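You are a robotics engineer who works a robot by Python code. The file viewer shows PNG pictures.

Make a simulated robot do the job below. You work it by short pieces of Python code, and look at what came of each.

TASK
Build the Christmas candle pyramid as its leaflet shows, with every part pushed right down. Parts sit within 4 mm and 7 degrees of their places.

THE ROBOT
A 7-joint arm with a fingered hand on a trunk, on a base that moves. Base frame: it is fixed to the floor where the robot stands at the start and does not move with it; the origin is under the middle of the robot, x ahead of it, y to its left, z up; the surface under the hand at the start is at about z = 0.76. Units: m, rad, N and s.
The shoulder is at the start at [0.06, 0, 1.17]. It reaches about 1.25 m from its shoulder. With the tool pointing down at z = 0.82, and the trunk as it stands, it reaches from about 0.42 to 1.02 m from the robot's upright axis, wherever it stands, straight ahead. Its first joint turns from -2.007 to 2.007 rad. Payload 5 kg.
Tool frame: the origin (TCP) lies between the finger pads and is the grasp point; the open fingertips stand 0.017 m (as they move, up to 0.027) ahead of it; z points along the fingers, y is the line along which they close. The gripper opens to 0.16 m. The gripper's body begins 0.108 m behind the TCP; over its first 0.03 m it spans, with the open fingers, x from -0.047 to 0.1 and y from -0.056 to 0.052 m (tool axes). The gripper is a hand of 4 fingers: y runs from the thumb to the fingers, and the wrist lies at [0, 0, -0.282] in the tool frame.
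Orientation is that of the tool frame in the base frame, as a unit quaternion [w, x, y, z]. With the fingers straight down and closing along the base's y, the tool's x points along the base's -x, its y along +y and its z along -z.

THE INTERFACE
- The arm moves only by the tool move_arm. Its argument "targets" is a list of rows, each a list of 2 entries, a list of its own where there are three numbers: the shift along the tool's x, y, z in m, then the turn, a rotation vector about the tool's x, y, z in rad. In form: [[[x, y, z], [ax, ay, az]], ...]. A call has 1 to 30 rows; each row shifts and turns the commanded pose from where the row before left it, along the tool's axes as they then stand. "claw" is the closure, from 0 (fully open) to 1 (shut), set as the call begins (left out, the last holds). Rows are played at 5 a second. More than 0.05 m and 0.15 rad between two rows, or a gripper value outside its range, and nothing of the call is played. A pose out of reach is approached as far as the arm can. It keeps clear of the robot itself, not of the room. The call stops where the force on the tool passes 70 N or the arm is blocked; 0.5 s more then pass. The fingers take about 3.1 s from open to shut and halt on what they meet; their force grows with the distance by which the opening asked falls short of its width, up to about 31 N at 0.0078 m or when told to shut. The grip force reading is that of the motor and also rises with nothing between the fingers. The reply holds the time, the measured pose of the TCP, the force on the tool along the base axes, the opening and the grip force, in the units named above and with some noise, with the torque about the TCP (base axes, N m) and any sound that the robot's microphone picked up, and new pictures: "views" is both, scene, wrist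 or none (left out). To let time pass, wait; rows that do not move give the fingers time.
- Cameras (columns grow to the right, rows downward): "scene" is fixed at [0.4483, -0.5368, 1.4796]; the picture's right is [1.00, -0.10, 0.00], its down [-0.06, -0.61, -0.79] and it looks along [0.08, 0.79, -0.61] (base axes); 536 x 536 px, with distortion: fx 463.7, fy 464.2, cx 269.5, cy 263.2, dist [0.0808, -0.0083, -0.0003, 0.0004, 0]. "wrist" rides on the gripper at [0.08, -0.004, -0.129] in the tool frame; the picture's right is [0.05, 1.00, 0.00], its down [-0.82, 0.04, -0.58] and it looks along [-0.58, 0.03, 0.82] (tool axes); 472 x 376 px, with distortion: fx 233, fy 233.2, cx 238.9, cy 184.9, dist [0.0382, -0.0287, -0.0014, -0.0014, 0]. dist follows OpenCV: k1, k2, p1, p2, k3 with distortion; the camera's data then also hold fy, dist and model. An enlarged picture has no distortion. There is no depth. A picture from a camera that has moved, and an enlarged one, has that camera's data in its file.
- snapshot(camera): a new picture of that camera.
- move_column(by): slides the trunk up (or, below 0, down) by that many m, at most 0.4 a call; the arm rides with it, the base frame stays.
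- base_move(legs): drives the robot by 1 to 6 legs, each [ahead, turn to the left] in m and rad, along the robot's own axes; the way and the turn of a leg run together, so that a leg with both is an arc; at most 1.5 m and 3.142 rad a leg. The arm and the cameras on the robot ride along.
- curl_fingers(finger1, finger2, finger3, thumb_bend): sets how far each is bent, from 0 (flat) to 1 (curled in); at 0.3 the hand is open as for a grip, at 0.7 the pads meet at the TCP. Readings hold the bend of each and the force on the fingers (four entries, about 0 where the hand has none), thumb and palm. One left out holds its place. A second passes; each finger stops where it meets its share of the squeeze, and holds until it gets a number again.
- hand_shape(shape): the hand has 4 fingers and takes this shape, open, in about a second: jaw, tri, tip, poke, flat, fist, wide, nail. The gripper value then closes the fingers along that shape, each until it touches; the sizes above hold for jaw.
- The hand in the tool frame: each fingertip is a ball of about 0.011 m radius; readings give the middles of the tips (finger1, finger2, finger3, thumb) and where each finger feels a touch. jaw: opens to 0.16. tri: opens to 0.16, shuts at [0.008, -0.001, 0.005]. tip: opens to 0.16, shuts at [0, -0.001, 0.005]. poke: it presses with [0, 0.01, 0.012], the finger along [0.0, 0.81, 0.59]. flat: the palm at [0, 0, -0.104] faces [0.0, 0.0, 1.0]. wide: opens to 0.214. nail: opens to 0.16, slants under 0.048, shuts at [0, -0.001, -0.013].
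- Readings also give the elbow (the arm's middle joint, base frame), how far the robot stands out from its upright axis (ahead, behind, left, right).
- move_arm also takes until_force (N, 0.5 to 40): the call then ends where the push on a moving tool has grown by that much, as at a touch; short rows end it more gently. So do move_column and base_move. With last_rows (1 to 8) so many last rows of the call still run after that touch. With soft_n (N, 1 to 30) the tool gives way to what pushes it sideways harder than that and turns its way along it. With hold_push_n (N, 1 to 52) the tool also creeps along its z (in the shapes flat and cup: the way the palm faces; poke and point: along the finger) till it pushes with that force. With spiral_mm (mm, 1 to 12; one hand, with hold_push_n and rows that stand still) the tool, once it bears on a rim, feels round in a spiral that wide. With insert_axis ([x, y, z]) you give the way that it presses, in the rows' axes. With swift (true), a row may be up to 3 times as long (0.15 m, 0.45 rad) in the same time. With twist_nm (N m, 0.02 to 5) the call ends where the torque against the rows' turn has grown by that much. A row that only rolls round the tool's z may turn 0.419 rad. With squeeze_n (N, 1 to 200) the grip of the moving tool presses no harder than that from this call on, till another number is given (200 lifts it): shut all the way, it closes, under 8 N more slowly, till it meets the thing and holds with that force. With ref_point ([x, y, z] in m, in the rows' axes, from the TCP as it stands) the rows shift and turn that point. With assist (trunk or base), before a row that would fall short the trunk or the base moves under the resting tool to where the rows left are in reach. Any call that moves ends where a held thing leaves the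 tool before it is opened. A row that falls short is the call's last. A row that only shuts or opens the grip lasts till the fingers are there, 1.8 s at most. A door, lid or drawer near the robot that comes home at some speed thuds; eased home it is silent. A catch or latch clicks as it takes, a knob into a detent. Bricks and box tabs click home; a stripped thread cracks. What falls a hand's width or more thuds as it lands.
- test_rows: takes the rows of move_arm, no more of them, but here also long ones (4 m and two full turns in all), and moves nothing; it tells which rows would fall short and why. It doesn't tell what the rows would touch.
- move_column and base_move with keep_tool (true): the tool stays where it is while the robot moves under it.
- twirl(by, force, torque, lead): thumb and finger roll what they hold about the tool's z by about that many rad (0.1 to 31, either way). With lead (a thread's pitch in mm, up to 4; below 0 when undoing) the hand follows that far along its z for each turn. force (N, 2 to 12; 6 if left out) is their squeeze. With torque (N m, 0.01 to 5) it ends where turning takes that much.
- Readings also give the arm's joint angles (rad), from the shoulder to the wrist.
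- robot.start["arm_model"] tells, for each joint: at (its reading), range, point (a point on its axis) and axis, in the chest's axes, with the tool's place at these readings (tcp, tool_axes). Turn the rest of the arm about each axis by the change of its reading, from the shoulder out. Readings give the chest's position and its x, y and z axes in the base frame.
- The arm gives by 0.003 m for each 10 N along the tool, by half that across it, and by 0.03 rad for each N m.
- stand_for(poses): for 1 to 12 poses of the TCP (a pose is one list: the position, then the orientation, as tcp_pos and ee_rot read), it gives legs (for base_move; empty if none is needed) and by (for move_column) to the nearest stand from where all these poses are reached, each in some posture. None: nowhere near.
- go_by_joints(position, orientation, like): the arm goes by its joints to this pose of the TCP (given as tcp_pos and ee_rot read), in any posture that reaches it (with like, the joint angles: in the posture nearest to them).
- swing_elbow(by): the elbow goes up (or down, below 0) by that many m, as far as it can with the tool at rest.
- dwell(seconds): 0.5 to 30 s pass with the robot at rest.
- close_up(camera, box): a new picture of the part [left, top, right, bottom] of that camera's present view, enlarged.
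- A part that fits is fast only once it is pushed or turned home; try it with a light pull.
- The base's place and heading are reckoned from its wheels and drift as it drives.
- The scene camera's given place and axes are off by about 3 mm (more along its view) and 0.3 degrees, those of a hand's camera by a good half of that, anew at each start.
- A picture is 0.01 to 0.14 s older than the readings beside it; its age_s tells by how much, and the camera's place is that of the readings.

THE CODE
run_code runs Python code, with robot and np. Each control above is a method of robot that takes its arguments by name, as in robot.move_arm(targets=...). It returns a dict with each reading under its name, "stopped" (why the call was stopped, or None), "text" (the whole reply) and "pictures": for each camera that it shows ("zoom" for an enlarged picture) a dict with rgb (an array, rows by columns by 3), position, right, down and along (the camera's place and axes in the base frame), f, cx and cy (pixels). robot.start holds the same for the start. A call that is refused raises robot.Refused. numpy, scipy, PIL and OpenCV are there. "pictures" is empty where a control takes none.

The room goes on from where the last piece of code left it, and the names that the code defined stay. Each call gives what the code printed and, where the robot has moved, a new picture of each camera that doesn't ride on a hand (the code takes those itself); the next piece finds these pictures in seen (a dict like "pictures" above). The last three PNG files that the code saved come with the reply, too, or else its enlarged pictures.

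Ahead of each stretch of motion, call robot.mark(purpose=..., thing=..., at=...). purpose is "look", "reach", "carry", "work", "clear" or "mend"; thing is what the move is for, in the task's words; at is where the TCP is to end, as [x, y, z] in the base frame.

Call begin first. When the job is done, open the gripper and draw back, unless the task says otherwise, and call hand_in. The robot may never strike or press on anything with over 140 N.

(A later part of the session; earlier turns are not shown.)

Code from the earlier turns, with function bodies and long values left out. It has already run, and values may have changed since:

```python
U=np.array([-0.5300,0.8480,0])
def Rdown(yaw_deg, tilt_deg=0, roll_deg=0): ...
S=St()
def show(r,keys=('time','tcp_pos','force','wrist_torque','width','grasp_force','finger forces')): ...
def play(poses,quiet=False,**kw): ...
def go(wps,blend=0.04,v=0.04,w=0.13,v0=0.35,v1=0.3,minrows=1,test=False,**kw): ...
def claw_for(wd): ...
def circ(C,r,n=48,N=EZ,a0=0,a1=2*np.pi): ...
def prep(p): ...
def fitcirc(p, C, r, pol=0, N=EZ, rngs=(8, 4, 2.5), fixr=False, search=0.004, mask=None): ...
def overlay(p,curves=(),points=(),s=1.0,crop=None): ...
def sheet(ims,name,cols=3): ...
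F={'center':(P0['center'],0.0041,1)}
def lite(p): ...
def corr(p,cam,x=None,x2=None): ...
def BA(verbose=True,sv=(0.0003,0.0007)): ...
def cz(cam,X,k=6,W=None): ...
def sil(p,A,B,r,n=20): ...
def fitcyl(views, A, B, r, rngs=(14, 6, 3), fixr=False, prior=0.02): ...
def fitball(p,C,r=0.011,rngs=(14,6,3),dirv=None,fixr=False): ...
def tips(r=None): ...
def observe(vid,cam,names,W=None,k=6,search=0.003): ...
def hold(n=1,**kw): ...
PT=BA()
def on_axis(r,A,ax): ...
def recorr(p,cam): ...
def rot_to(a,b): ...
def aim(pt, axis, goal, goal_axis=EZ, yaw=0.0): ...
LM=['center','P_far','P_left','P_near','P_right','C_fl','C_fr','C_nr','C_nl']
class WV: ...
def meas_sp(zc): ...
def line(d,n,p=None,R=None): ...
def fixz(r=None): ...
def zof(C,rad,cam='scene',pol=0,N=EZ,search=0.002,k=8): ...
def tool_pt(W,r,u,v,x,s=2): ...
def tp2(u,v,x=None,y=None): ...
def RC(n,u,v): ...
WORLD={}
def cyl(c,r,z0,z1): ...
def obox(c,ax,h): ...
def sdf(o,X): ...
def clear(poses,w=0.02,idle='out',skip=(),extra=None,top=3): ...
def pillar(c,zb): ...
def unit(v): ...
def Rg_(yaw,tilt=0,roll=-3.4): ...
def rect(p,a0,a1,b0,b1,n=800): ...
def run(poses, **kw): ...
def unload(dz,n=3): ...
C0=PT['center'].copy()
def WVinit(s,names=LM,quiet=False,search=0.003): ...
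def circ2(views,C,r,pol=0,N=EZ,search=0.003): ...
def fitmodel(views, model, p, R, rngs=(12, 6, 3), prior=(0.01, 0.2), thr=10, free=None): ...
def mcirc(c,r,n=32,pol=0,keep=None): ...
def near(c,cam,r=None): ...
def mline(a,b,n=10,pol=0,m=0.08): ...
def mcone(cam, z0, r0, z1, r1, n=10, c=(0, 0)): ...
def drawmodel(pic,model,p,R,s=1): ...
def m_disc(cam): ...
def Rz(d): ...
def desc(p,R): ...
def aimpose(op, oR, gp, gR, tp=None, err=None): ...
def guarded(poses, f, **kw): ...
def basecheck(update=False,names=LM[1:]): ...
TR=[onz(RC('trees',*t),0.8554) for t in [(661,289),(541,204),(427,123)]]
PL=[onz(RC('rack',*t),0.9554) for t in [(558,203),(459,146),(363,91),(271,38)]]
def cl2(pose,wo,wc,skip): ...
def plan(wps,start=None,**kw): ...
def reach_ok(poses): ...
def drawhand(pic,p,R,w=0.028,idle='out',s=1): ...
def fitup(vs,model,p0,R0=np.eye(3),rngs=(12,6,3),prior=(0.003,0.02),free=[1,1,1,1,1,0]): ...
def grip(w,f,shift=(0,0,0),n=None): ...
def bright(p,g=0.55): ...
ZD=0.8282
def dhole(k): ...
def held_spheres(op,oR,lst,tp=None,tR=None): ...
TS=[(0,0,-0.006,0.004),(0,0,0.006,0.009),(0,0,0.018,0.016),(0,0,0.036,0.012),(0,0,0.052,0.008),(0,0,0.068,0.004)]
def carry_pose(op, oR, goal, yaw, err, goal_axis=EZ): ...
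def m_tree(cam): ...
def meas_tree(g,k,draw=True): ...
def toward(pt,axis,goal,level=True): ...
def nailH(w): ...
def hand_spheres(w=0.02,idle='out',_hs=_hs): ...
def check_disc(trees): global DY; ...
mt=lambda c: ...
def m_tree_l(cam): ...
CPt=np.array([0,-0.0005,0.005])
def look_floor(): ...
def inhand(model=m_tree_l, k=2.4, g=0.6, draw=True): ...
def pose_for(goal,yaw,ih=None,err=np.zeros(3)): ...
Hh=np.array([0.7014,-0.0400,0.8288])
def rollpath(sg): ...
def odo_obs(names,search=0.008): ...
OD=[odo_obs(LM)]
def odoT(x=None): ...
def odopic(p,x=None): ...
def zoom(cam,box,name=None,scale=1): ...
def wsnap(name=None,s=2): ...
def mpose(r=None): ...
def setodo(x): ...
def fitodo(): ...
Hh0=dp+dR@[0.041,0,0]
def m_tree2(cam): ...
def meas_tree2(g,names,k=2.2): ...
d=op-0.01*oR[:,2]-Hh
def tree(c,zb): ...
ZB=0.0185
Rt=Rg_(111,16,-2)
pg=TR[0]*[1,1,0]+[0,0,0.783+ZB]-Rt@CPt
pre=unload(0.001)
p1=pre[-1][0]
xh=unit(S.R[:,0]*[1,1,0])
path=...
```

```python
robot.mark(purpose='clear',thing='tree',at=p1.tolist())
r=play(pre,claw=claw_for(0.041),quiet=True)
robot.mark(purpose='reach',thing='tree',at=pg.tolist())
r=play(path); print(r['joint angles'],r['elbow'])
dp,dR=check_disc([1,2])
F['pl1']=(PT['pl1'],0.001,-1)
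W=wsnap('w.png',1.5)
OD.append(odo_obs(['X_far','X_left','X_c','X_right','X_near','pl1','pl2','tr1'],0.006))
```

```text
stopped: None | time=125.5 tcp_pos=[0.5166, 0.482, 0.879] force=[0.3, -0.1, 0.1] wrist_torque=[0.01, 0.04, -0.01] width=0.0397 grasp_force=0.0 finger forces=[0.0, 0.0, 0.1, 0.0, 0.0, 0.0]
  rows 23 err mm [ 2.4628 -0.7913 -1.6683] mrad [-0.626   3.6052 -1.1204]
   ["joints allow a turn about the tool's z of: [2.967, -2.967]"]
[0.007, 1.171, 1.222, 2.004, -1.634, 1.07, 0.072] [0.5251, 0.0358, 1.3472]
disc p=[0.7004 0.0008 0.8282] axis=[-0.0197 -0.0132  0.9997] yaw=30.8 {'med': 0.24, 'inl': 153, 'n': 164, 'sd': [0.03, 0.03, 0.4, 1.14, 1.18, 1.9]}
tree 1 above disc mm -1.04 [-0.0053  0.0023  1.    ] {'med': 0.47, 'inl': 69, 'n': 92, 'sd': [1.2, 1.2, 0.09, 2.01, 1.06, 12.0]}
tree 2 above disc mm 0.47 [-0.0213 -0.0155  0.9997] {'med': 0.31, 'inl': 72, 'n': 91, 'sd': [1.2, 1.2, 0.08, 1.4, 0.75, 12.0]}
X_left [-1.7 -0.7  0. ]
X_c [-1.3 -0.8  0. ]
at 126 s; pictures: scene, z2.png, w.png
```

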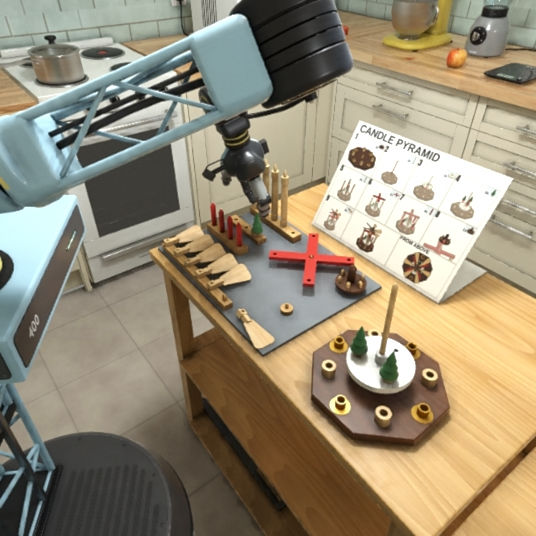

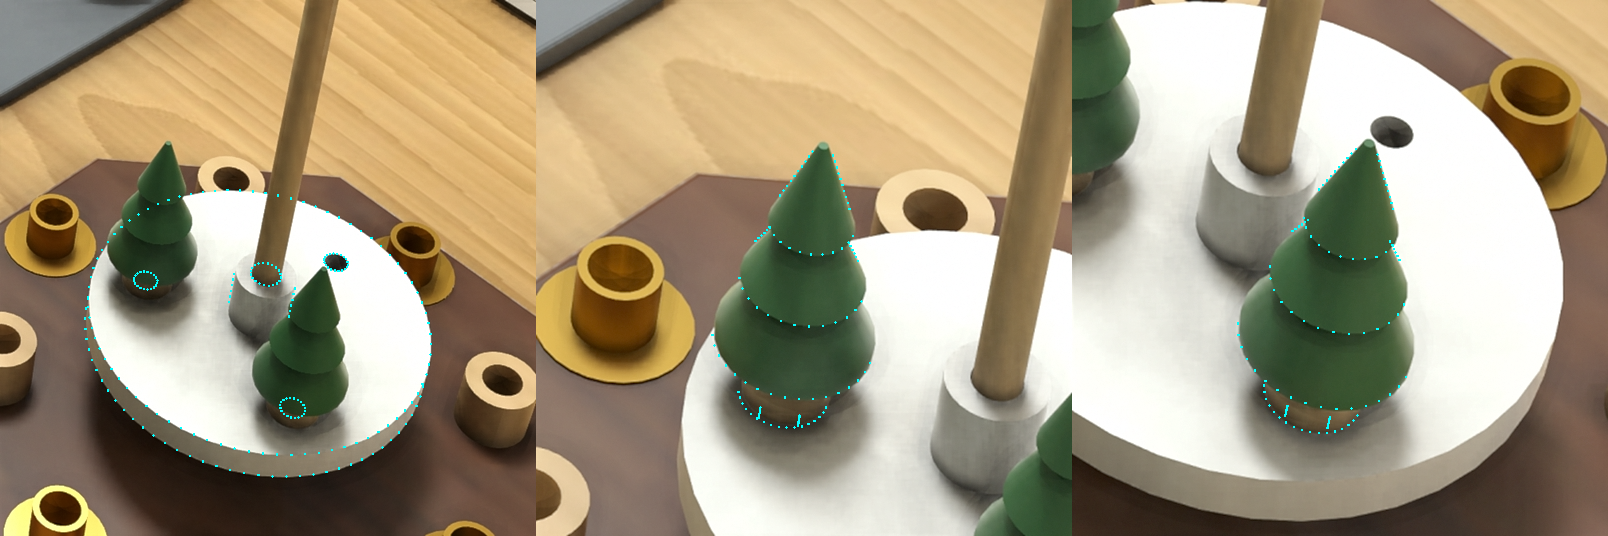

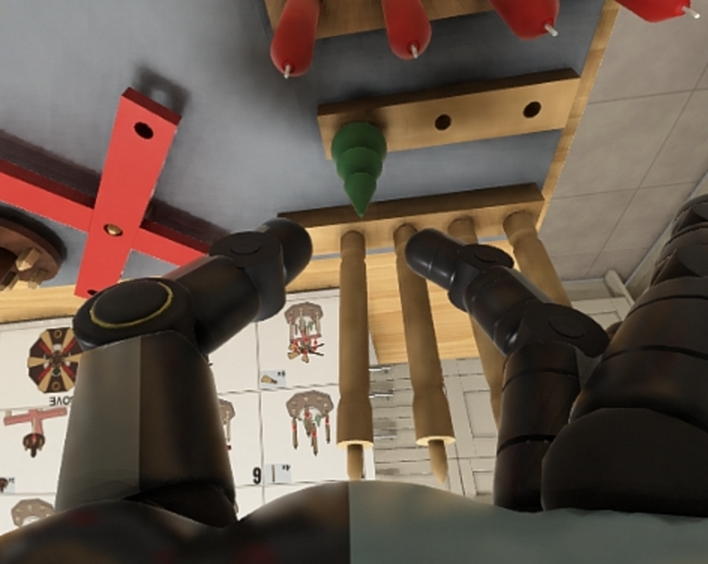

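```python
r=robot.swing_elbow(by=0.2); S.last=r; show(r); print(r['joint angles'],r['elbow'],1000*(mpose()[0]-S.p))
# empty rack holes as extra landmarks
for n,C in [('R1',TR[1]*[1,1,0]+[0,0,0.7832]),('R2',TR[2]*[1,1,0]+[0,0,0.7832]),('RS',np.array([0.6093,0.4805,0.7905]))]:
    C2,r2,e,sh=fitcirc(cz('scene',C,8),C,0.0046,1); print(n,C2,r2,sh); F[n]=(C2,r2,1)
RK=['X_far','X_left','X_c','X_right','X_near','R1','R2','RS']
OD.append(odo_obs(RK,0.005)); fitodo()
wv=WV(RK); t0=TR[0]*[1,1,0]+[0,0,0.783]
vs=[bright(cz('scene',t0+[0,0,0.04],8),0.8),bright(wv.z(t0+[0,0,0.04],4),0.7)]
mt=lambda c:m_tree(c)[:-2] if np.linalg.norm(c)>0.4 else m_tree(c)[:-1]
op,oR,q=fitmodel(vs,mt,t0,np.eye(3),rngs=(12,6,3),free=[1,1,1,0,0,0],thr=5); print(desc(op,oR),q,1000*(op-t0))
sheet([drawmodel(v,mt,op,oR) for v in vs],'z1.png')
```

```text
stopped: None | time=128.5 tcp_pos=[0.5161, 0.4819, 0.8792] force=[-0.4, -0.1, -0.4] wrist_torque=[-0.02, -0.03, 0.0] width=0.0397 grasp_force=0.1 finger forces=[0.1, 0.0, 0.1, 0.0, 0.0, 0.0]
[-0.653, 0.665, 0.255, 2.005, -0.866, 0.325, -0.3] [0.3277, 0.2125, 1.532] [ 1.9633 -0.8937 -1.4683]
R1 [0.4873 0.5283 0.7832] 0.004647446585365587 1.0
R2 [0.4609 0.5709 0.7832] 0.004621407981585609 1.0
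RS [0.6089 0.4801 0.7905] 0.0044125629948550986 1.0
X_left [-0.6 -0.6  0. ]
X_c [-0.5 -0.7  0. ]
R1 [-0.2 -0.8  0. ]
R2 [-0.1 -0.9  0. ]
odo [0.43 3.57 0.78 4.42] cost 4.5 4
view fit ['X_left', 'X_c', 'R1', 'R2'] res 0.05 true-cmd [ 1.6 -0.5 -1.3] [1.6 4.6 0.6]
p=[0.5137 0.4857 0.7835] axis=[0. 0. 1.] yaw=0.0 {'med': 0.49, 'inl': 117, 'n': 160, 'sd': [0.03, 0.03, 0.05, 80.0, 80.0, 80.0]} [-0.072  -0.1914  0.4959]
at 129 s; pictures: scene, z1.png
```

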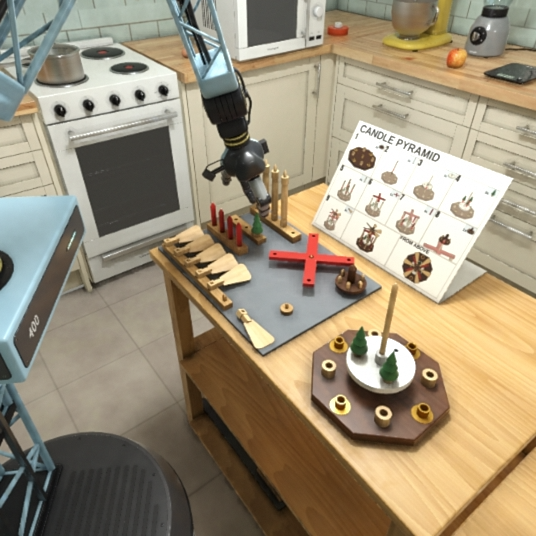

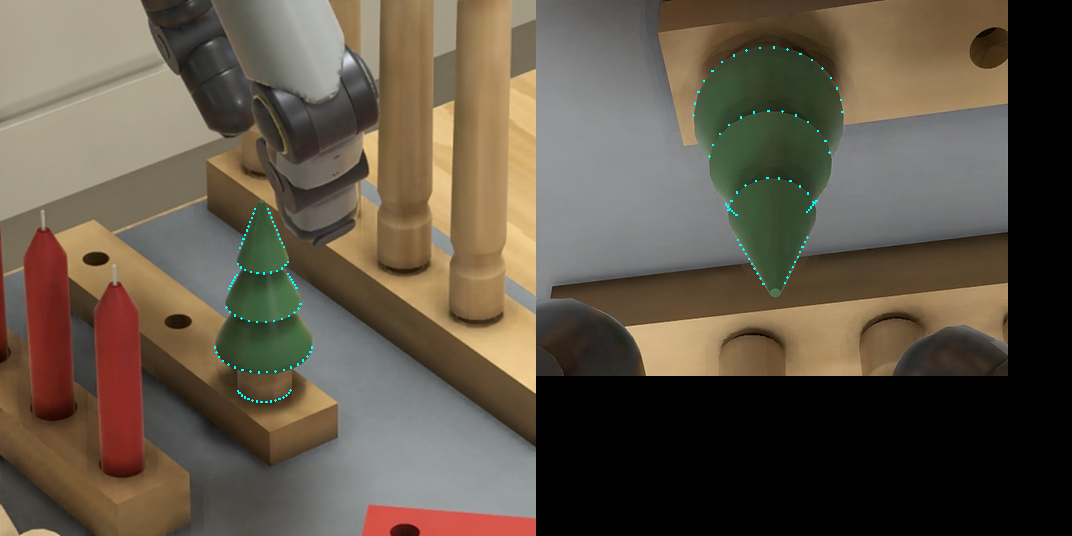

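```python
CPt=np.array([-0.0002,-0.0003,0.0058])
G=op+[0,0,0.018]
r=go([(G-wv.R@CPt-wv.err,Rt)],v=0.022,claw=claw_for(0.043))
wv=WV(RK); d=G-wv.p-wv.R@CPt; print('band - pinch centre, tool axes',1000*wv.R.T@d)
sh=d if np.linalg.norm(d)>0.0006 else np.zeros(3)
if np.linalg.norm(d)<0.003:
    r=grip(0.011,6,sh,n=6); print(r['fingertips'])
    wv=WV(RK); vs=[bright(cz('scene',t0+[0,0,0.04],8),0.8),bright(wv.z(t0+[0,0,0.03],2.6),0.7)]
    op,oR,q=fitmodel(vs,mt,op,np.eye(3),rngs=(12,6,3),prior=(0.003,0.1),thr=5); print(desc(op,oR),q,'band in tool',1000*wv.R.T@(op+0.0175*oR[:,2]-wv.p))
    sheet([drawmodel(v,mt,op,oR) for v in vs],'z1.png')
```

```text
stopped: None | time=129.9 tcp_pos=[0.5127, 0.4812, 0.8079] force=[-0.7, 0.0, 0.5] wrist_torque=[0.02, -0.01, 0.01] width=0.0418 grasp_force=0.0 finger forces=[0.0, 0.0, 0.1, 0.0, 0.0, 0.1]
  rows 5 err mm [ 1.0388 -1.3293  0.382 ] mrad [ 1.3195  3.975  -1.0891]
   ["joints allow a turn about the tool's z of: [5.236, -3.142]"]
view fit ['X_far', 'X_left', 'X_right', 'R2', 'RS'] res 0.09 true-cmd [ 1.1 -2.   0.1] [ 1.5  4.3 -1.2]
band - pinch centre, tool axes [-0.5541  1.0897  1.6094]
stopped: None | time=131.6 tcp_pos=[0.5129, 0.4821, 0.8067] force=[0.0, -0.2, 0.0] wrist_torque=[-0.02, 0.01, 0.01] width=0.0276 grasp_force=5.5 finger forces=[0.0, 5.2, 0.0, 0.1, 5.1, 0.1]
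  rows 6 err mm [ 0.748  -1.845   0.5387] mrad [ 1.6891  2.0297 -1.1731]
   ['mean force: [-0.08, -0.22, -0.07]', 'touch: [-, [0.0001, 0.0157, 0.0052], -, [-0.0004, -0.016, 0.0049]]', "joints allow a turn about the tool's z of: [5.236, -3.142]"]
[[0.0302, 0.1027, 0.0008], [0.0009, 0.0236, 0.006], [-0.0305, 0.1051, 0.0011], [0.0002, -0.0259, 0.0044]]
view fit ['X_left', 'X_c', 'X_right', 'R2', 'RS'] res 0.11 true-cmd [-0.2 -1.6 -0.4] [1.4 3.6 0.3]
p=[0.5134 0.4858 0.7837] axis=[0.0021 0.0559 0.9984] yaw=0.3 {'med': 0.4, 'inl': 88, 'n': 117, 'sd': [0.12, 0.1, 0.07, 2.23, 4.01, 39.88]} band in tool [-1.4364 -0.0029  6.026 ]
at 132 s; pictures: scene, z1.png
```

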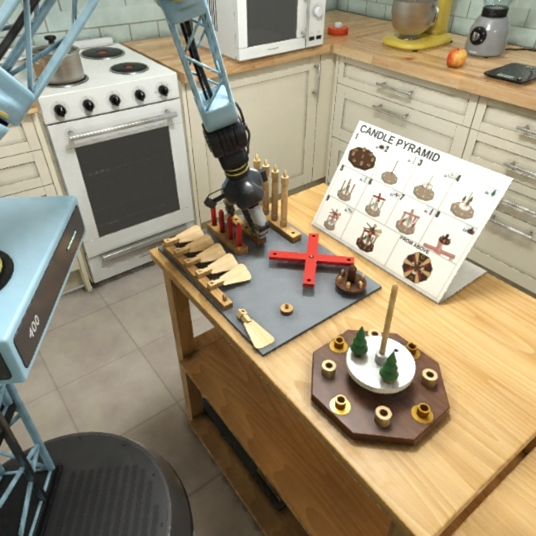

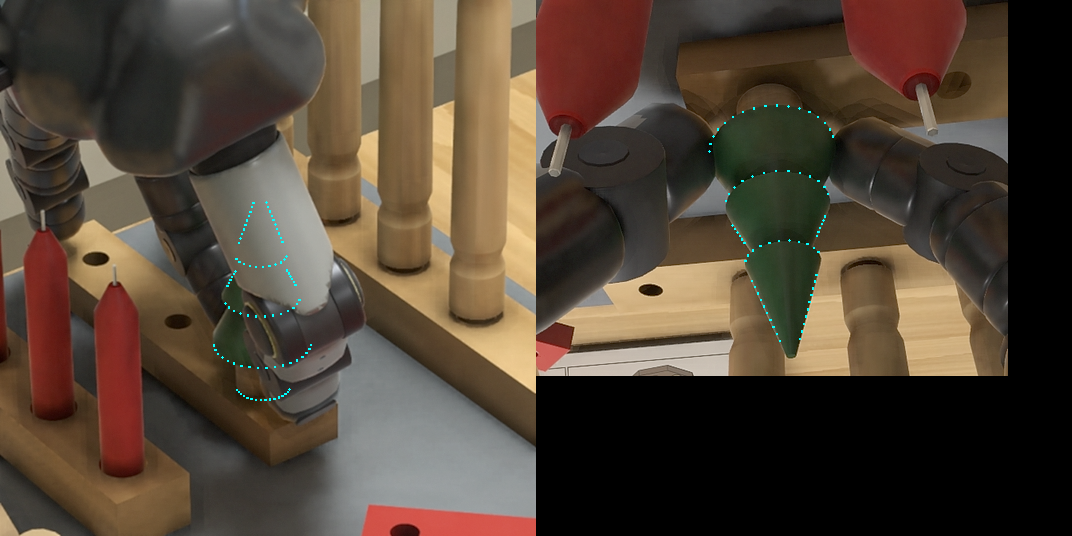

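```python
WORLD.pop('tree0')
Hh0=dp+dR@[0.041,0,0]; F['H0']=(Hh0,0.0042,1)
IH=[wv.R.T@(op-wv.p),wv.R.T@oR]
ex=np.array([[*(IH[0]+IH[1]@np.array(l[:3])),l[3],8] for l in TS])
for yaw in (-80,-70,-60,-50,-40): print(yaw,clear([pose_for(Hh0,yaw)],0.042,'both',skip=['disc'],top=2))
pP,RP=pose_for(Hh0+[0,0,0.022],-62); p0=S.p.copy()
path=plan([(p0+[0,0,0.025],S.R),(p0+[0,-0.003,0.115],S.R),(np.array([0.58,0.35,0.94]),Rg_(80,16)),(np.array([0.72,0.20,0.95]),Rg_(0,16)),(pP+[0.04,0.04,0.05],RP),(pP,RP)],blend=[0.01,0.04,0.08,0.08,0.035],v=0.04,w=0.14,v0=0.15)
print(len(path),clear(path,0.03,'both',skip=['racks','mat'],extra=ex,top=5),reach_ok(path))
```

```text
-80 [(18.4, 'ptree2', 'idle', 0), (19.6, 'spindle', 'palm', 0)]
-70 [(18.0, 'spindle', 'palm', 0), (29.0, 'ptree2', 'f2tip', 0)]
-60 [(15.5, 'spindle', 'palm', 0), (32.6, 'sockets', 'thumbtip', 0)]
-50 [(13.3, 'spindle', 'palm', 0), (29.4, 'ptree1', 'thumbtip', 0)]
-40 [(11.3, 'spindle', 'palm', 0), (23.9, 'ptree1', 'thumbtip', 0)]
29 [(-1.7, 'pillar0', 'idle', 5), (-1.5, 'pillar1', 'idle', 5), (6.1, 'pillar2', 'idle', 4), (13.2, 'disc', 'held', 28), (13.6, 'pillar3', 'idle', 3)] every row is in reach
at 132 s; pictures: scene
```

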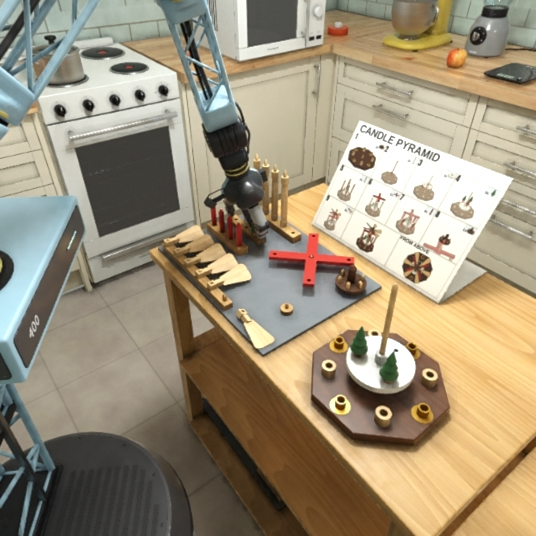

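```python
pP,RP=pose_for(Hh0+[0,0,0.022],-55)
path=plan([(p0+[0,0,0.025],S.R),(p0+[-0.002,-0.005,0.11],S.R),(np.array([0.555,0.36,0.94]),S.R),(np.array([0.71,0.21,0.95]),Rg_(15,16)),(pP+[0.04,0.04,0.05],RP),(pP,RP)],blend=[0.01,0.04,0.06,0.08,0.035],v=0.045,w=0.147,v0=0.15)
c=clear(path,0.03,'both',skip=['racks','mat'],extra=ex,top=5); print(len(path),c)
assert c[0][0]>8 and len(path)<=30
robot.mark(purpose='carry',thing='tree',at=(pP-[0,0,0.022]).tolist())
r=play(path); print(r['joint angles'],r['elbow'])
if not r['stopped']:
    OD.append(odo_obs(LM+['H0'],0.004)); fitodo()
    wv,op,oR,H=meas_tree(Hh0+[0,0,0.022],0); print('peg tip - hole',1000*(op-0.01*oR[:,2]-H),1000*(H-Hh0))
```

```text
29 [(13.2, 'disc', 'held', 28), (14.4, 'pillar3', 'idle', 0), (14.5, 'spindle', 'palm', 28), (18.4, 'candle2', 'idle', 0), (20.8, 'pillar2', 'idle', 0)]
stopped: None | time=137.9 tcp_pos=[0.7384, 0.0187, 0.8734] force=[0.2, -0.2, -0.5] wrist_torque=[0.04, -0.02, -0.01] width=0.0276 grasp_force=6.1 finger forces=[0.0, 5.3, 0.0, 0.0, 5.2, 0.0]
  rows 29 err mm [ 1.2858 -1.0598  0.1987] mrad [1.064  2.2699 2.4629]
   ['touch: [-, [0.0, 0.0158, 0.0054], -, [0.0001, -0.0158, 0.0049]]', "joints allow a turn about the tool's z of: [2.618, -4.712]"]
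[-0.312, 0.876, -0.283, 1.574, -0.003, 0.939, 1.075] [0.455, 0.1142, 1.4554]
P_far [-1.3 -0.1  0. ]
P_right [-1.  -0.6  0. ]
C_fl [-1.7 -0.1  0. ]
C_fr [-1.  -0.3  0. ]
C_nr [-1.2 -0.9  0. ]
H0 [-1.4 -0.6  0. ]
odo [0.63 3.57 0.61 4.57] cost 5.2 5
view fit ['P_far', 'P_right', 'C_fl', 'C_fr', 'C_nr'] res 0.04 true-cmd [ 1.9 -1.  -0.4] [1.1 1.5 2.9]
p=[0.7395 0.0209 0.8509] axis=[0.022  0.0224 0.9995] yaw=20.7 {'med': 0.52, 'inl': 133, 'n': 179, 'sd': [0.06, 0.05, 0.03, 1.14, 1.21, 11.66]} in tool [ -7.3435   3.2475 -23.0731]
hole [0.7355 0.0217 0.8292] [0.04, 0.04] [(np.float64(4.24), 1.0), (np.float64(4.19), 1.0)]
peg tip - hole [ 3.7184 -1.0861 11.6617] [-0.0427 -0.0292  0.0298]
at 138 s; pictures: scene, z1.png
```

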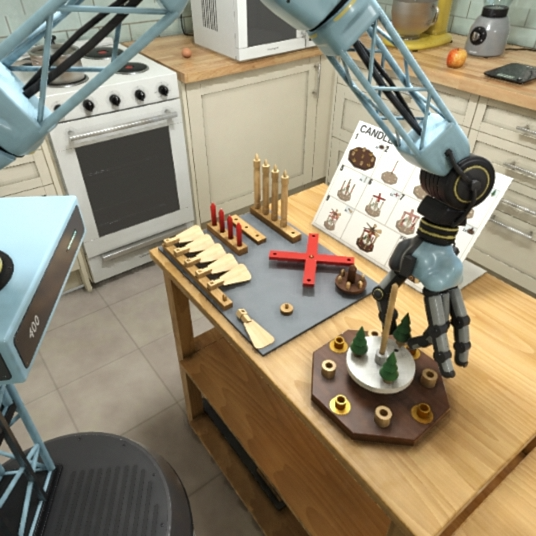

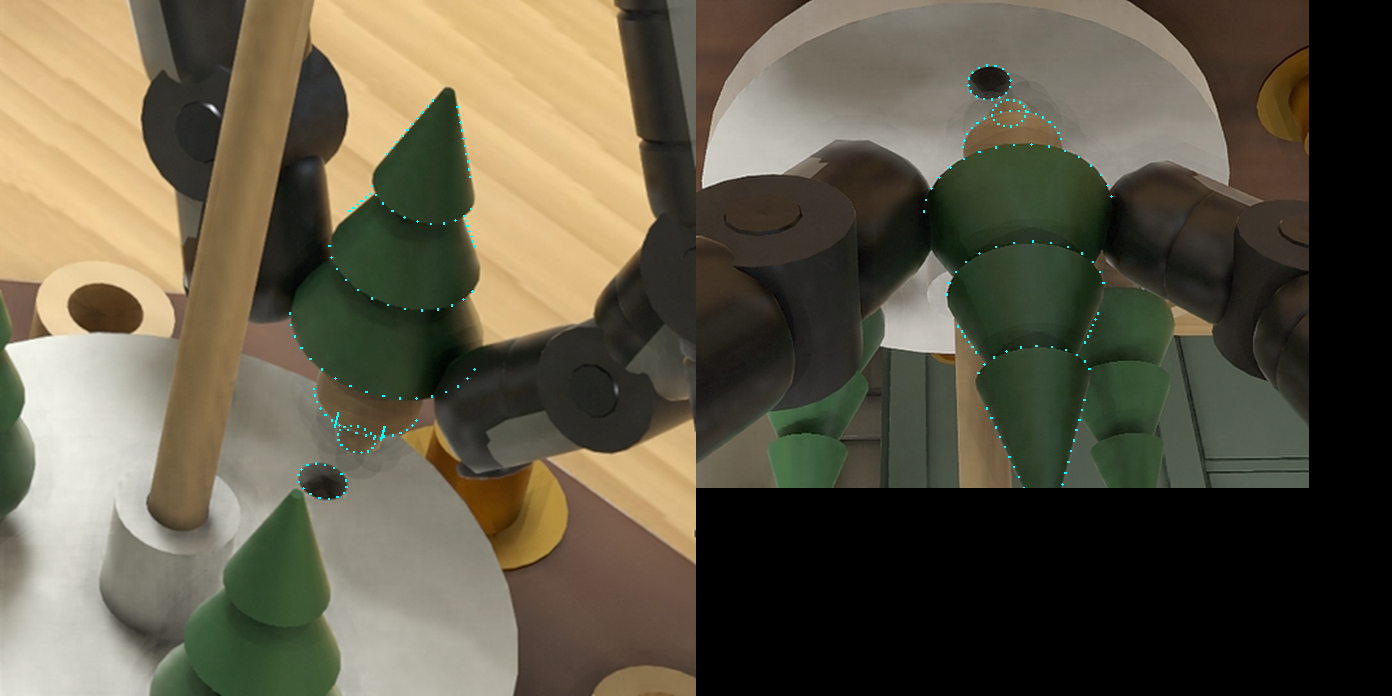

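```python
tip=op-0.01*oR[:,2]
r=go([toward(tip,oR[:,2],H+[0,0,0.002])],minrows=2)
wv,op,oR,H2=meas_tree(H+[0,0,0.012],0,draw=False)
tip=op-0.01*oR[:,2]; d=tip-H; print('peg tip - hole',1000*d)
if np.hypot(*d[:2])<0.0012:
    p1=S.p-d*[1,1,0]-[0,0,0.0008]; S.e=wv.err.copy()
    r=guarded([(p1,S.R)]+line([0,0,-0.016],7,p1),3.5); S.e=np.zeros(3)
    wv,op,oR,H2=meas_tree(H+[0,0,-0.001],0)
```

```text
stopped: None | time=138.7 tcp_pos=[0.7339, 0.0189, 0.8638] force=[0.0, -0.4, 0.7] wrist_torque=[0.03, 0.0, 0.02] width=0.0276 grasp_force=5.8 finger forces=[0.0, 5.1, 0.0, 0.0, 5.1, 0.1]
  rows 2 err mm [ 1.2203 -1.2364  0.2075] mrad [ 1.9929 -2.4648  3.5461]
   ['touch: [-, [0.0006, 0.0162, 0.0063], -, [-0.0003, -0.0162, 0.0052]]', "joints allow a turn about the tool's z of: [2.618, -4.887]"]
view fit ['P_far', 'P_right', 'C_fl', 'C_fr', 'C_nr'] res 0.05 true-cmd [-0.6 -1.8  0.6] [ 1.4 -2.   3.7]
p=[0.7351 0.0224 0.8421] axis=[-0.0095 -0.0031  1.    ] yaw=0.1 {'med': 0.43, 'inl': 135, 'n': 179, 'sd': [0.04, 0.05, 0.03, 1.13, 0.9, 14.22]} in tool [ -5.2038   3.1851 -23.5687]
hole [0.7363 0.0227 0.8277] [0.09, 0.09] [(np.float64(4.18), 0.61), (np.float64(4.45), 0.63)]
peg tip - hole [-0.3165  0.6947  2.8822]
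stopped: stopped in row 8: the force on the tool changed by as much as was asked; the commanded pose now lies on the row's line, as far along as the tool got | time=141.1 tcp_pos=[0.7349, 0.0189, 0.8483] force=[0.4, -0.2, 0.8] wrist_torque=[0.02, 0.0, 0.0] width=0.0277 grasp_force=5.9 finger forces=[0.0, 6.4, 0.0, 0.0, 6.5, 0.1]
  rows 8 err mm [ 1.9038 -0.5371  1.5075] mrad [-0.6431 -0.9312  4.2019]
   ['touch: [-, [-0.0006, 0.0158, 0.0057], -, [0.0001, -0.0164, 0.0045]]', "joints allow a turn about the tool's z of: [2.618, -4.887]", "stopped in row 8: the force on the tool changed by as much as was asked; the commanded pose now lies on the row's line, as far along as the tool got"]
  cmd now [0.734  0.0236 0.8483] t 0.6
view fit ['P_far', 'P_right', 'C_fl', 'C_fr', 'C_nr'] res 0.07 true-cmd [ 0.4 -0.5 -0.2] [-1.6 -1.3  5.5]
p=[0.7364 0.0225 0.8268] axis=[-0.0053  0.0063  1.    ] yaw=-17.7 {'med': 0.44, 'inl': 133, 'n': 176, 'sd': [0.06, 0.06, 0.03, 1.17, 1.09, 13.34]} in tool [ -5.5732   3.4316 -24.9463]
hole [0.7344 0.0227 0.8283] [0.86, 0.86] [(np.float64(4.12), 0.49), (np.float64(4.3), 0.37)]
at 141 s; pictures: scene, z1.png
```

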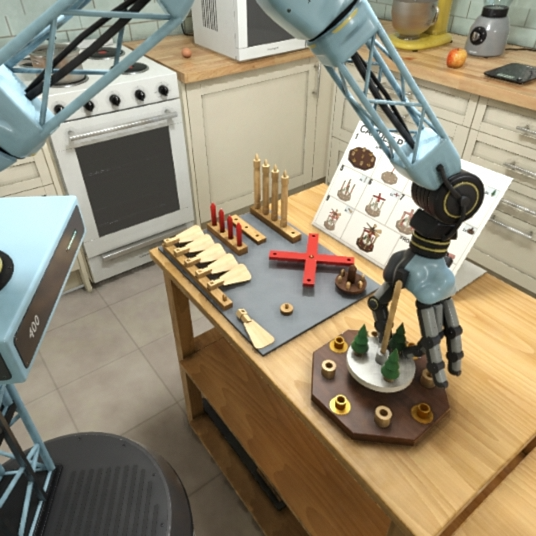

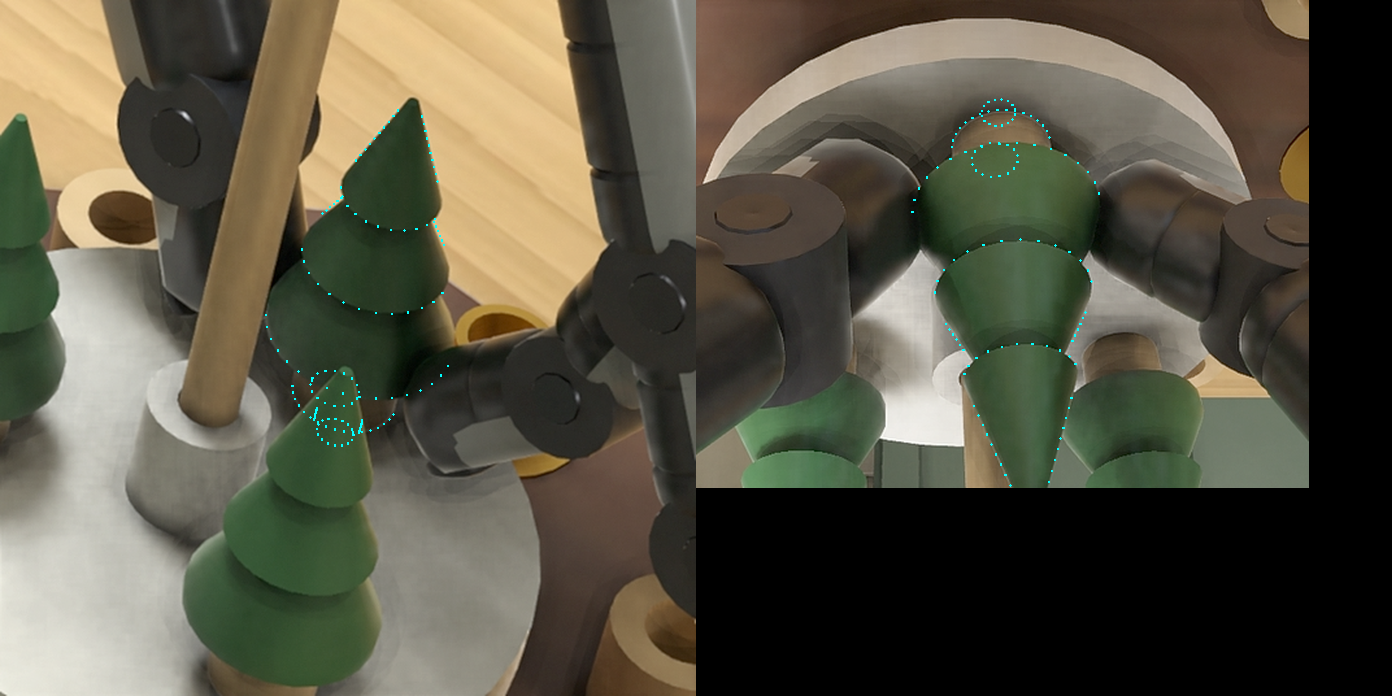

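```python
WORLD['ptree0']=tree(Hh0,ZD)
GP=0.105  # pinch height above the pillar's lower shoulder
SK=['P_right','P_near','P_far','P_left']
RLP=-2.8
for j,k in enumerate(SK):
    row=[]
    for yaw in range(-90,215,15):
        R=Rg_(yaw,0,RLP); c=cl2((PT[k]+[0,0,GP]-R@CPt,R),0.036,0.02,[]); row.append(f'{yaw}:{c[0]:.0f}')
    print(k,' '.join(row)); WORLD['pp'+k]=pillar(PT[k],0.8041)
for k in SK: WORLD.pop('pp'+k)
PL=[PT['pl1'].copy(),PT['pl2'].copy(),PL[2]+[0,-0.0003,0],PL[3]+[0,-0.0003,0]]
for yaw in (17,32,47,62):
    R=Rg_(yaw,0,RLP); print(yaw,cl2((PL[0]*[1,1,0]+[0,0,0.7928+GP]-R@CPt,R),0.034,0.02,['pillar0']))
def m_pillar(cam):
    nr=near([0,0,0],cam)
    o=mcone(cam,0.030,0.0093,0.115,0.0093,16)+mcone(cam,0.129,0.0100,0.143,0.0100,6)+mcone(cam,0.001,0.0098,0.013,0.0098,6)+mcone(cam,0.146,0.004,0.155,0.004,5)
    o+=[mcirc([0,0,0.144],0.01,24),mcirc([0,0,0],0.0098,24,keep=nr)]
    return o
pz=cz('scene',PL[0]*[1,1,0]+[0,0,0.875],6); b0=PL[0]*[1,1,0]+[0,0,0.7928]
print(fitcyl([(pz,0,1)],b0+[0,0,0.03],b0+[0,0,0.11],0.0093,rngs=(5,3),prior=0.001)[2:],fitcyl([(pz,0,1)],b0+[0,0,0.13],b0+[0,0,0.142],0.01,rngs=(5,3),prior=0.001)[2:],fitcyl([(pz,0,1)],b0+[0,0,0.002],b0+[0,0,0.012],0.01,rngs=(5,3),prior=0.001)[2:])
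drawmodel(pz,m_pillar,b0,np.eye(3),1.6).save('z1.png')
```

```text
P_right -90:36 -75:28 -60:18 -45:16 -30:12 -15:2 0:6 15:18 30:16 45:22 60:12 75:10 90:16 105:29 120:16 135:-1 150:-18 165:5 180:-8 195:-10 210:4
P_near -90:6 -75:16 -60:16 -45:23 -30:12 -15:10 0:16 15:-10 30:2 45:-16 60:-18 75:4 90:-8 105:-10 120:5 135:23 150:34 165:36 180:33 195:26 210:18
P_far -90:-8 -75:-10 -60:2 -45:-16 -30:6 -15:33 0:36 15:28 30:19 45:16 60:12 75:2 90:6 105:18 120:16 135:22 150:12 165:10 180:16 195:23 210:7
P_left -90:16 -75:-10 -60:2 -45:-16 -30:-18 -15:3 0:-8 15:-10 30:2 45:-16 60:6 75:33 90:36 105:28 120:19 135:16 150:12 165:2 180:6 195:11 210:14
17 (17.7, 'pillar1', 'thumbtip', 0)
32 (22.9, 'pillar1', 'thumbtip', 0)
47 (18.4, 'pillar1', 'f2tip', 0)
62 (13.4, 'pillar1', 'f2tip', 0)
(np.float64(0.009114879211522682), 0.264350733246538, 0.926829268292683) (np.float64(0.009306178002546048), 0.0711492502557183, 0.9333333333333333) (np.float64(0.009346276516591392), 0.08008671043578029, 1.0)
at 141 s; pictures: z1.png
```

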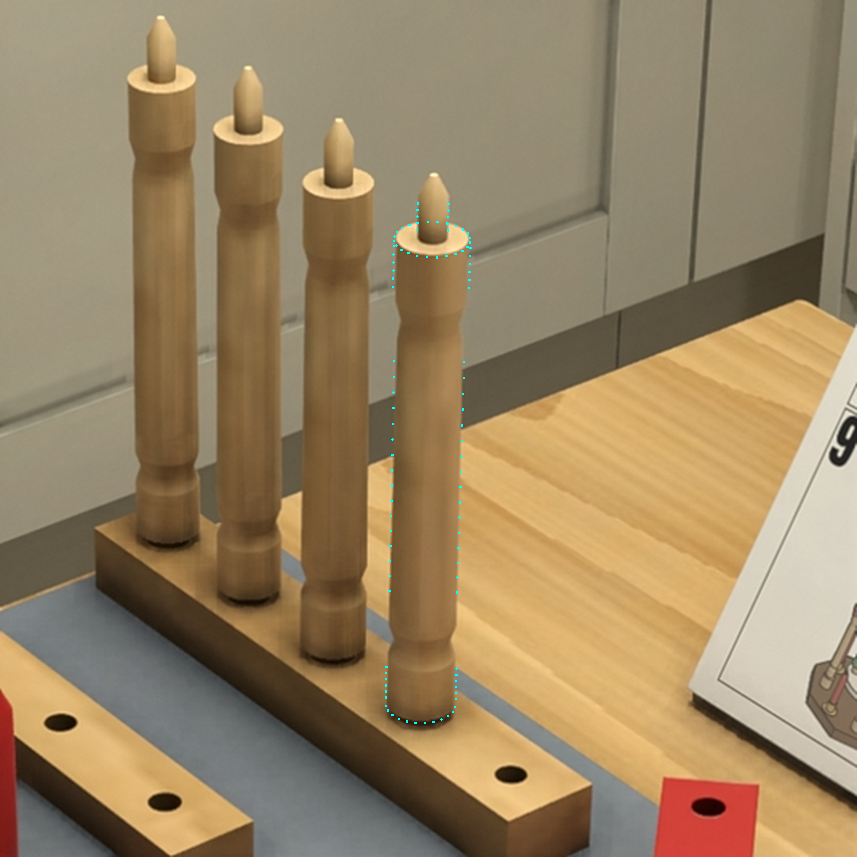

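```python
def m_pillar(cam):
    nr=near([0,0,0],cam)
    o=mcone(cam,0.030,0.0087,0.066,0.0091,8)+mcone(cam,0.074,0.0091,0.11,0.0086,8)+mcone(cam,0.129,0.0094,0.143,0.0094,6)+mcone(cam,0.001,0.0094,0.013,0.0094,8)+mcone(cam,0.146,0.0039,0.155,0.0039,5)
    o+=[mcirc([0,0,0.144],0.0094,24),mcirc([0,0,0],0.0094,24,keep=nr)]
    return o
ERK=np.array([0.0007,-0.001,0.0])
Rp=Rg_(32,0,RLP)
def pillar_approach(i,first):
    pg=PL[i]*[1,1,0]+[0,0,0.7928+GP]-Rp@CPt-ERK
    return pg,first+[(pg-0.075*U+[0,0,0.035],Rp),(pg-0.025*U,Rp),(pg,Rp)]
pre=unload(0.001); p1=pre[-1][0]; xh=unit(S.R[:,0]*[1,1,0])
pg,wps=pillar_approach(0,[(p1+0.04*xh+[0,0,0.05],S.R),(np.array([0.745,0.19,0.96]),Rg_(-15,6))])
path=plan(wps,start=pre[-1],blend=[0.025,0.08,0.05,0.012],v0=0.25,v=0.045,v1=0.2)
c=clear(path,0.042,'out',top=5); print(len(path),c,clear(path[:3],0.042,'both',top=2))
assert c[0][0]>4
robot.mark(purpose='clear',thing='tree',at=p1.tolist())
r=play(pre,claw=claw_for(0.042),quiet=True)
robot.mark(purpose='reach',thing='pillar',at=pg.tolist())
r=play(path)
dp,dR=check_disc([0,1,2])
def look_pillar(b0,R0=np.eye(3),names=RK,free=[1,1,1,1,1,0],rngs=(12,6,3),zc=0.07):
    wv=WV(names); vs=[bright(cz('scene',b0+[0,0,zc],5),0.8),bright(wv.z(b0+[0,0,0.085],2.4),0.7)]
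    op,oR,q=fitmodel(vs,m_pillar,b0,R0,rngs=rngs,prior=(0.003,0.05),thr=5,free=free); print(desc(op,oR),q,'grip in tool',np.round(1000*wv.R.T@(op+GP*oR[:,2]-wv.p),1))
    sheet([drawmodel(v,m_pillar,op,oR) for v in vs],'z1.png'); return wv,op,oR
wv,op,oR=look_pillar(PL[0]*[1,1,0]+[0,0,0.7928])
```

```text
18 [(6.0, 'ptree0', 'f2tip', 0), (9.0, 'pillar0', 'f2tip', 17), (13.9, 'disc', 'thumbtip', 0), (18.5, 'spindle', 'palm', 0), (27.9, 'pillar1', 'f2tip', 17)] [(6.0, 'ptree0', 'f2tip', 0), (13.9, 'disc', 'thumbtip', 0)]
stopped: None | time=147.1 tcp_pos=[0.5906, 0.5106, 0.9027] force=[0.6, -0.4, 1.0] wrist_torque=[0.0, 0.03, 0.03] width=0.0414 grasp_force=0.0 finger forces=[0.0, 0.0, 0.0, 0.0, 0.1, 0.0]
  rows 18 err mm [ 2.2171 -1.1847 -0.3022] mrad [-1.5819 -1.5799 -3.6097]
   ["joints allow a turn about the tool's z of: [3.491, -4.014]"]
disc p=[0.7003 0.0006 0.8282] axis=[0.0001 0.003  1.    ] yaw=21.7 {'med': 0.28, 'inl': 135, 'n': 152, 'sd': [0.03, 0.04, 0.4, 1.39, 1.22, 2.84]}
tree 0 above disc mm -0.2 [0.0106 0.0458 0.9989] {'med': 0.75, 'inl': 19, 'n': 31, 'sd': [1.2, 1.2, 0.16, 3.94, 1.97, 12.0]}
tree 1 above disc mm 0.12 [ 0.005  -0.0285  0.9996] {'med': 0.57, 'inl': 25, 'n': 38, 'sd': [1.2, 1.2, 0.14, 4.26, 2.82, 12.0]}
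tree 2 above disc mm 0.99 [-0.0083  0.0026  1.    ] {'med': 0.62, 'inl': 26, 'n': 38, 'sd': [1.2, 1.2, 0.08, 2.06, 1.09, 12.0]}
view fit ['X_c', 'X_right', 'X_near', 'R1'] res 0.14 true-cmd [ 2.4 -1.4  0.8] [-1.7 -2.4 -4.6]
p=[0.5877 0.5136 0.7935] axis=[0.0015 0.0036 1.    ] yaw=-0.0 {'med': 0.28, 'inl': 147, 'n': 164, 'sd': [0.07, 0.16, 0.06, 1.23, 0.56, 20.0]} grip in tool [ 1.  -1.6  5.8]
at 147 s; pictures: scene, z1.png
```

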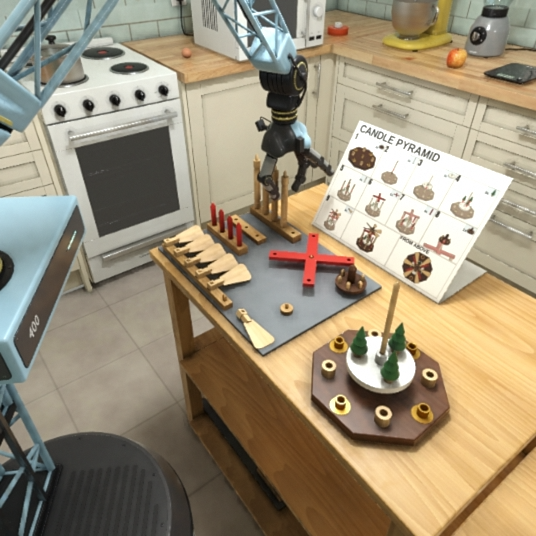

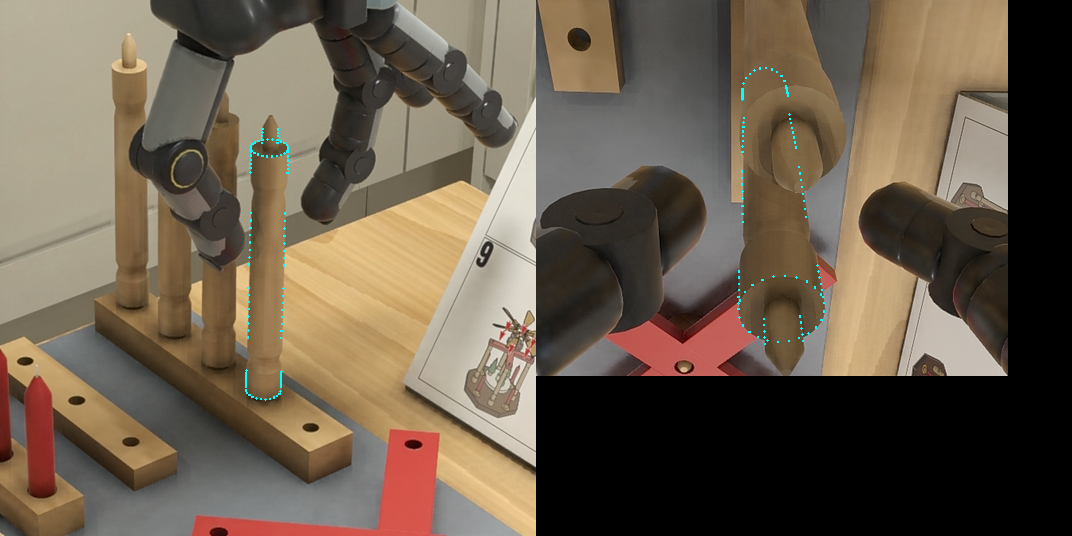

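```python
DY=31.0
def close_pillar():
    global wv,op,oR,IH
    d=(op+GP*oR[:,2]-wv.p-wv.R@CPt)*[1,1,0]
    r=grip(0.004,14,d if np.linalg.norm(d)>0.0005 else np.zeros(3),n=5); print(r['fingertips'][1],r['fingertips'][3])
    wv,op,oR=look_pillar(op,oR); IH=[wv.R.T@(op-wv.p),wv.R.T@oR]; return r
r=close_pillar()
```

```text
stopped: None | time=148.6 tcp_pos=[0.5887, 0.5113, 0.9026] force=[-0.2, 0.9, 0.1] wrist_torque=[-0.04, -0.01, -0.02] width=0.0143 grasp_force=14.0 finger forces=[0.1, 4.2, 0.0, 0.0, 4.2, 0.0]
  rows 5 err mm [ 2.0605 -0.7889 -0.4022] mrad [ 0.1698 -2.5456 -3.5858]
   ['mean force: [0.15, 0.08, -0.07]', 'touch: [-, [-0.0014, 0.0087, 0.006], -, [-0.0011, -0.0096, 0.0053]]', "joints allow a turn about the tool's z of: [3.491, -4.014]"]
[-0.0001, 0.0171, 0.0062] [0.0003, -0.0214, 0.0039]
view fit ['X_c', 'X_right', 'R1'] res 0.06 true-cmd [ 3.8 -1.7 -0.7] [-0.1 -3.5 -4.8]
p=[0.5876 0.5138 0.7936] axis=[0.0106 0.0069 0.9999] yaw=-0.0 {'med': 0.25, 'inl': 144, 'n': 164, 'sd': [0.07, 0.13, 0.05, 0.96, 0.56, 20.0]} grip in tool [ 0.9 -0.3  4.4]
at 149 s; pictures: scene, z1.png
```

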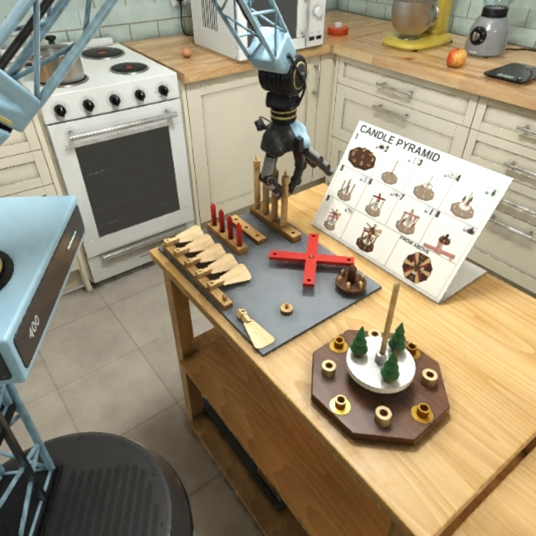

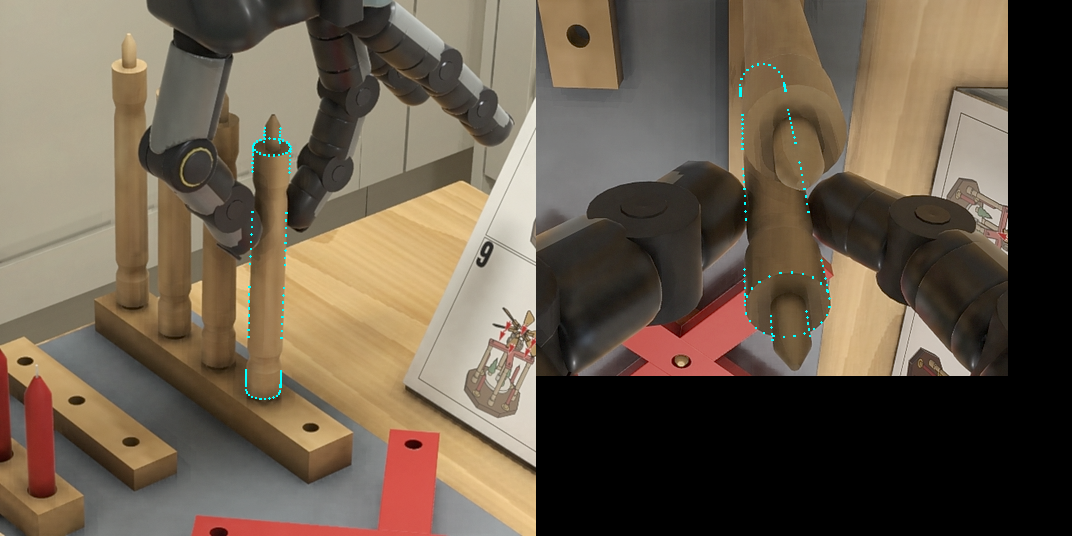

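```python
WORLD.pop('pillar0')
robot.mark(purpose='carry',thing='pillar',at=(PT['P_near']+[0,0,GP+0.005]).tolist())
p0=S.p.copy()
r=play([(p0+[0,0,z],S.R) for z in (0.001,0.003,0.007,0.013,0.022,0.034)])
wv,op,oR=look_pillar(op+[0,0,0.034],oR,zc=0.055); IH=[wv.R.T@(op-wv.p),wv.R.T@oR]; print('axis in tool',IH[1][:,2])
pz=cz('scene',op,12); overlay(pz,[circ(op,0.0094),circ(op-[0,0,0.022],0.0068)],s=1).save('z2.png')
```

```text
stopped: None | time=150.3 tcp_pos=[0.5892, 0.5101, 0.937] force=[0.1, 0.4, -0.6] wrist_torque=[0.01, 0.03, -0.01] width=0.0144 grasp_force=13.6 finger forces=[0.0, 11.9, 0.1, 0.0, 12.1, 0.1]
  rows 6 err mm [ 2.566  -1.9866 -0.0022] mrad [ 1.1355 -0.794  -3.5431]
   ['touch: [-, [-0.0008, 0.0084, 0.0058], -, [-0.0017, -0.0103, 0.0043]]', "joints allow a turn about the tool's z of: [3.491, -4.014]"]
view fit ['X_right', 'X_near', 'R1'] res 0.24 true-cmd [ 3.  -2.5  0.1] [ 1.4 -1.7 -3.2]
p=[0.5872 0.5143 0.8292] axis=[0.0078 0.0023 1.    ] yaw=0.0 {'med': 0.25, 'inl': 161, 'n': 179, 'sd': [0.05, 0.1, 0.06, 0.78, 0.43, 20.0]} grip in tool [1.4 0.3 3.6]
axis in tool [-0.0018  0.0589 -0.9983]
at 150 s; pictures: scene, z1.png, z2.png
```

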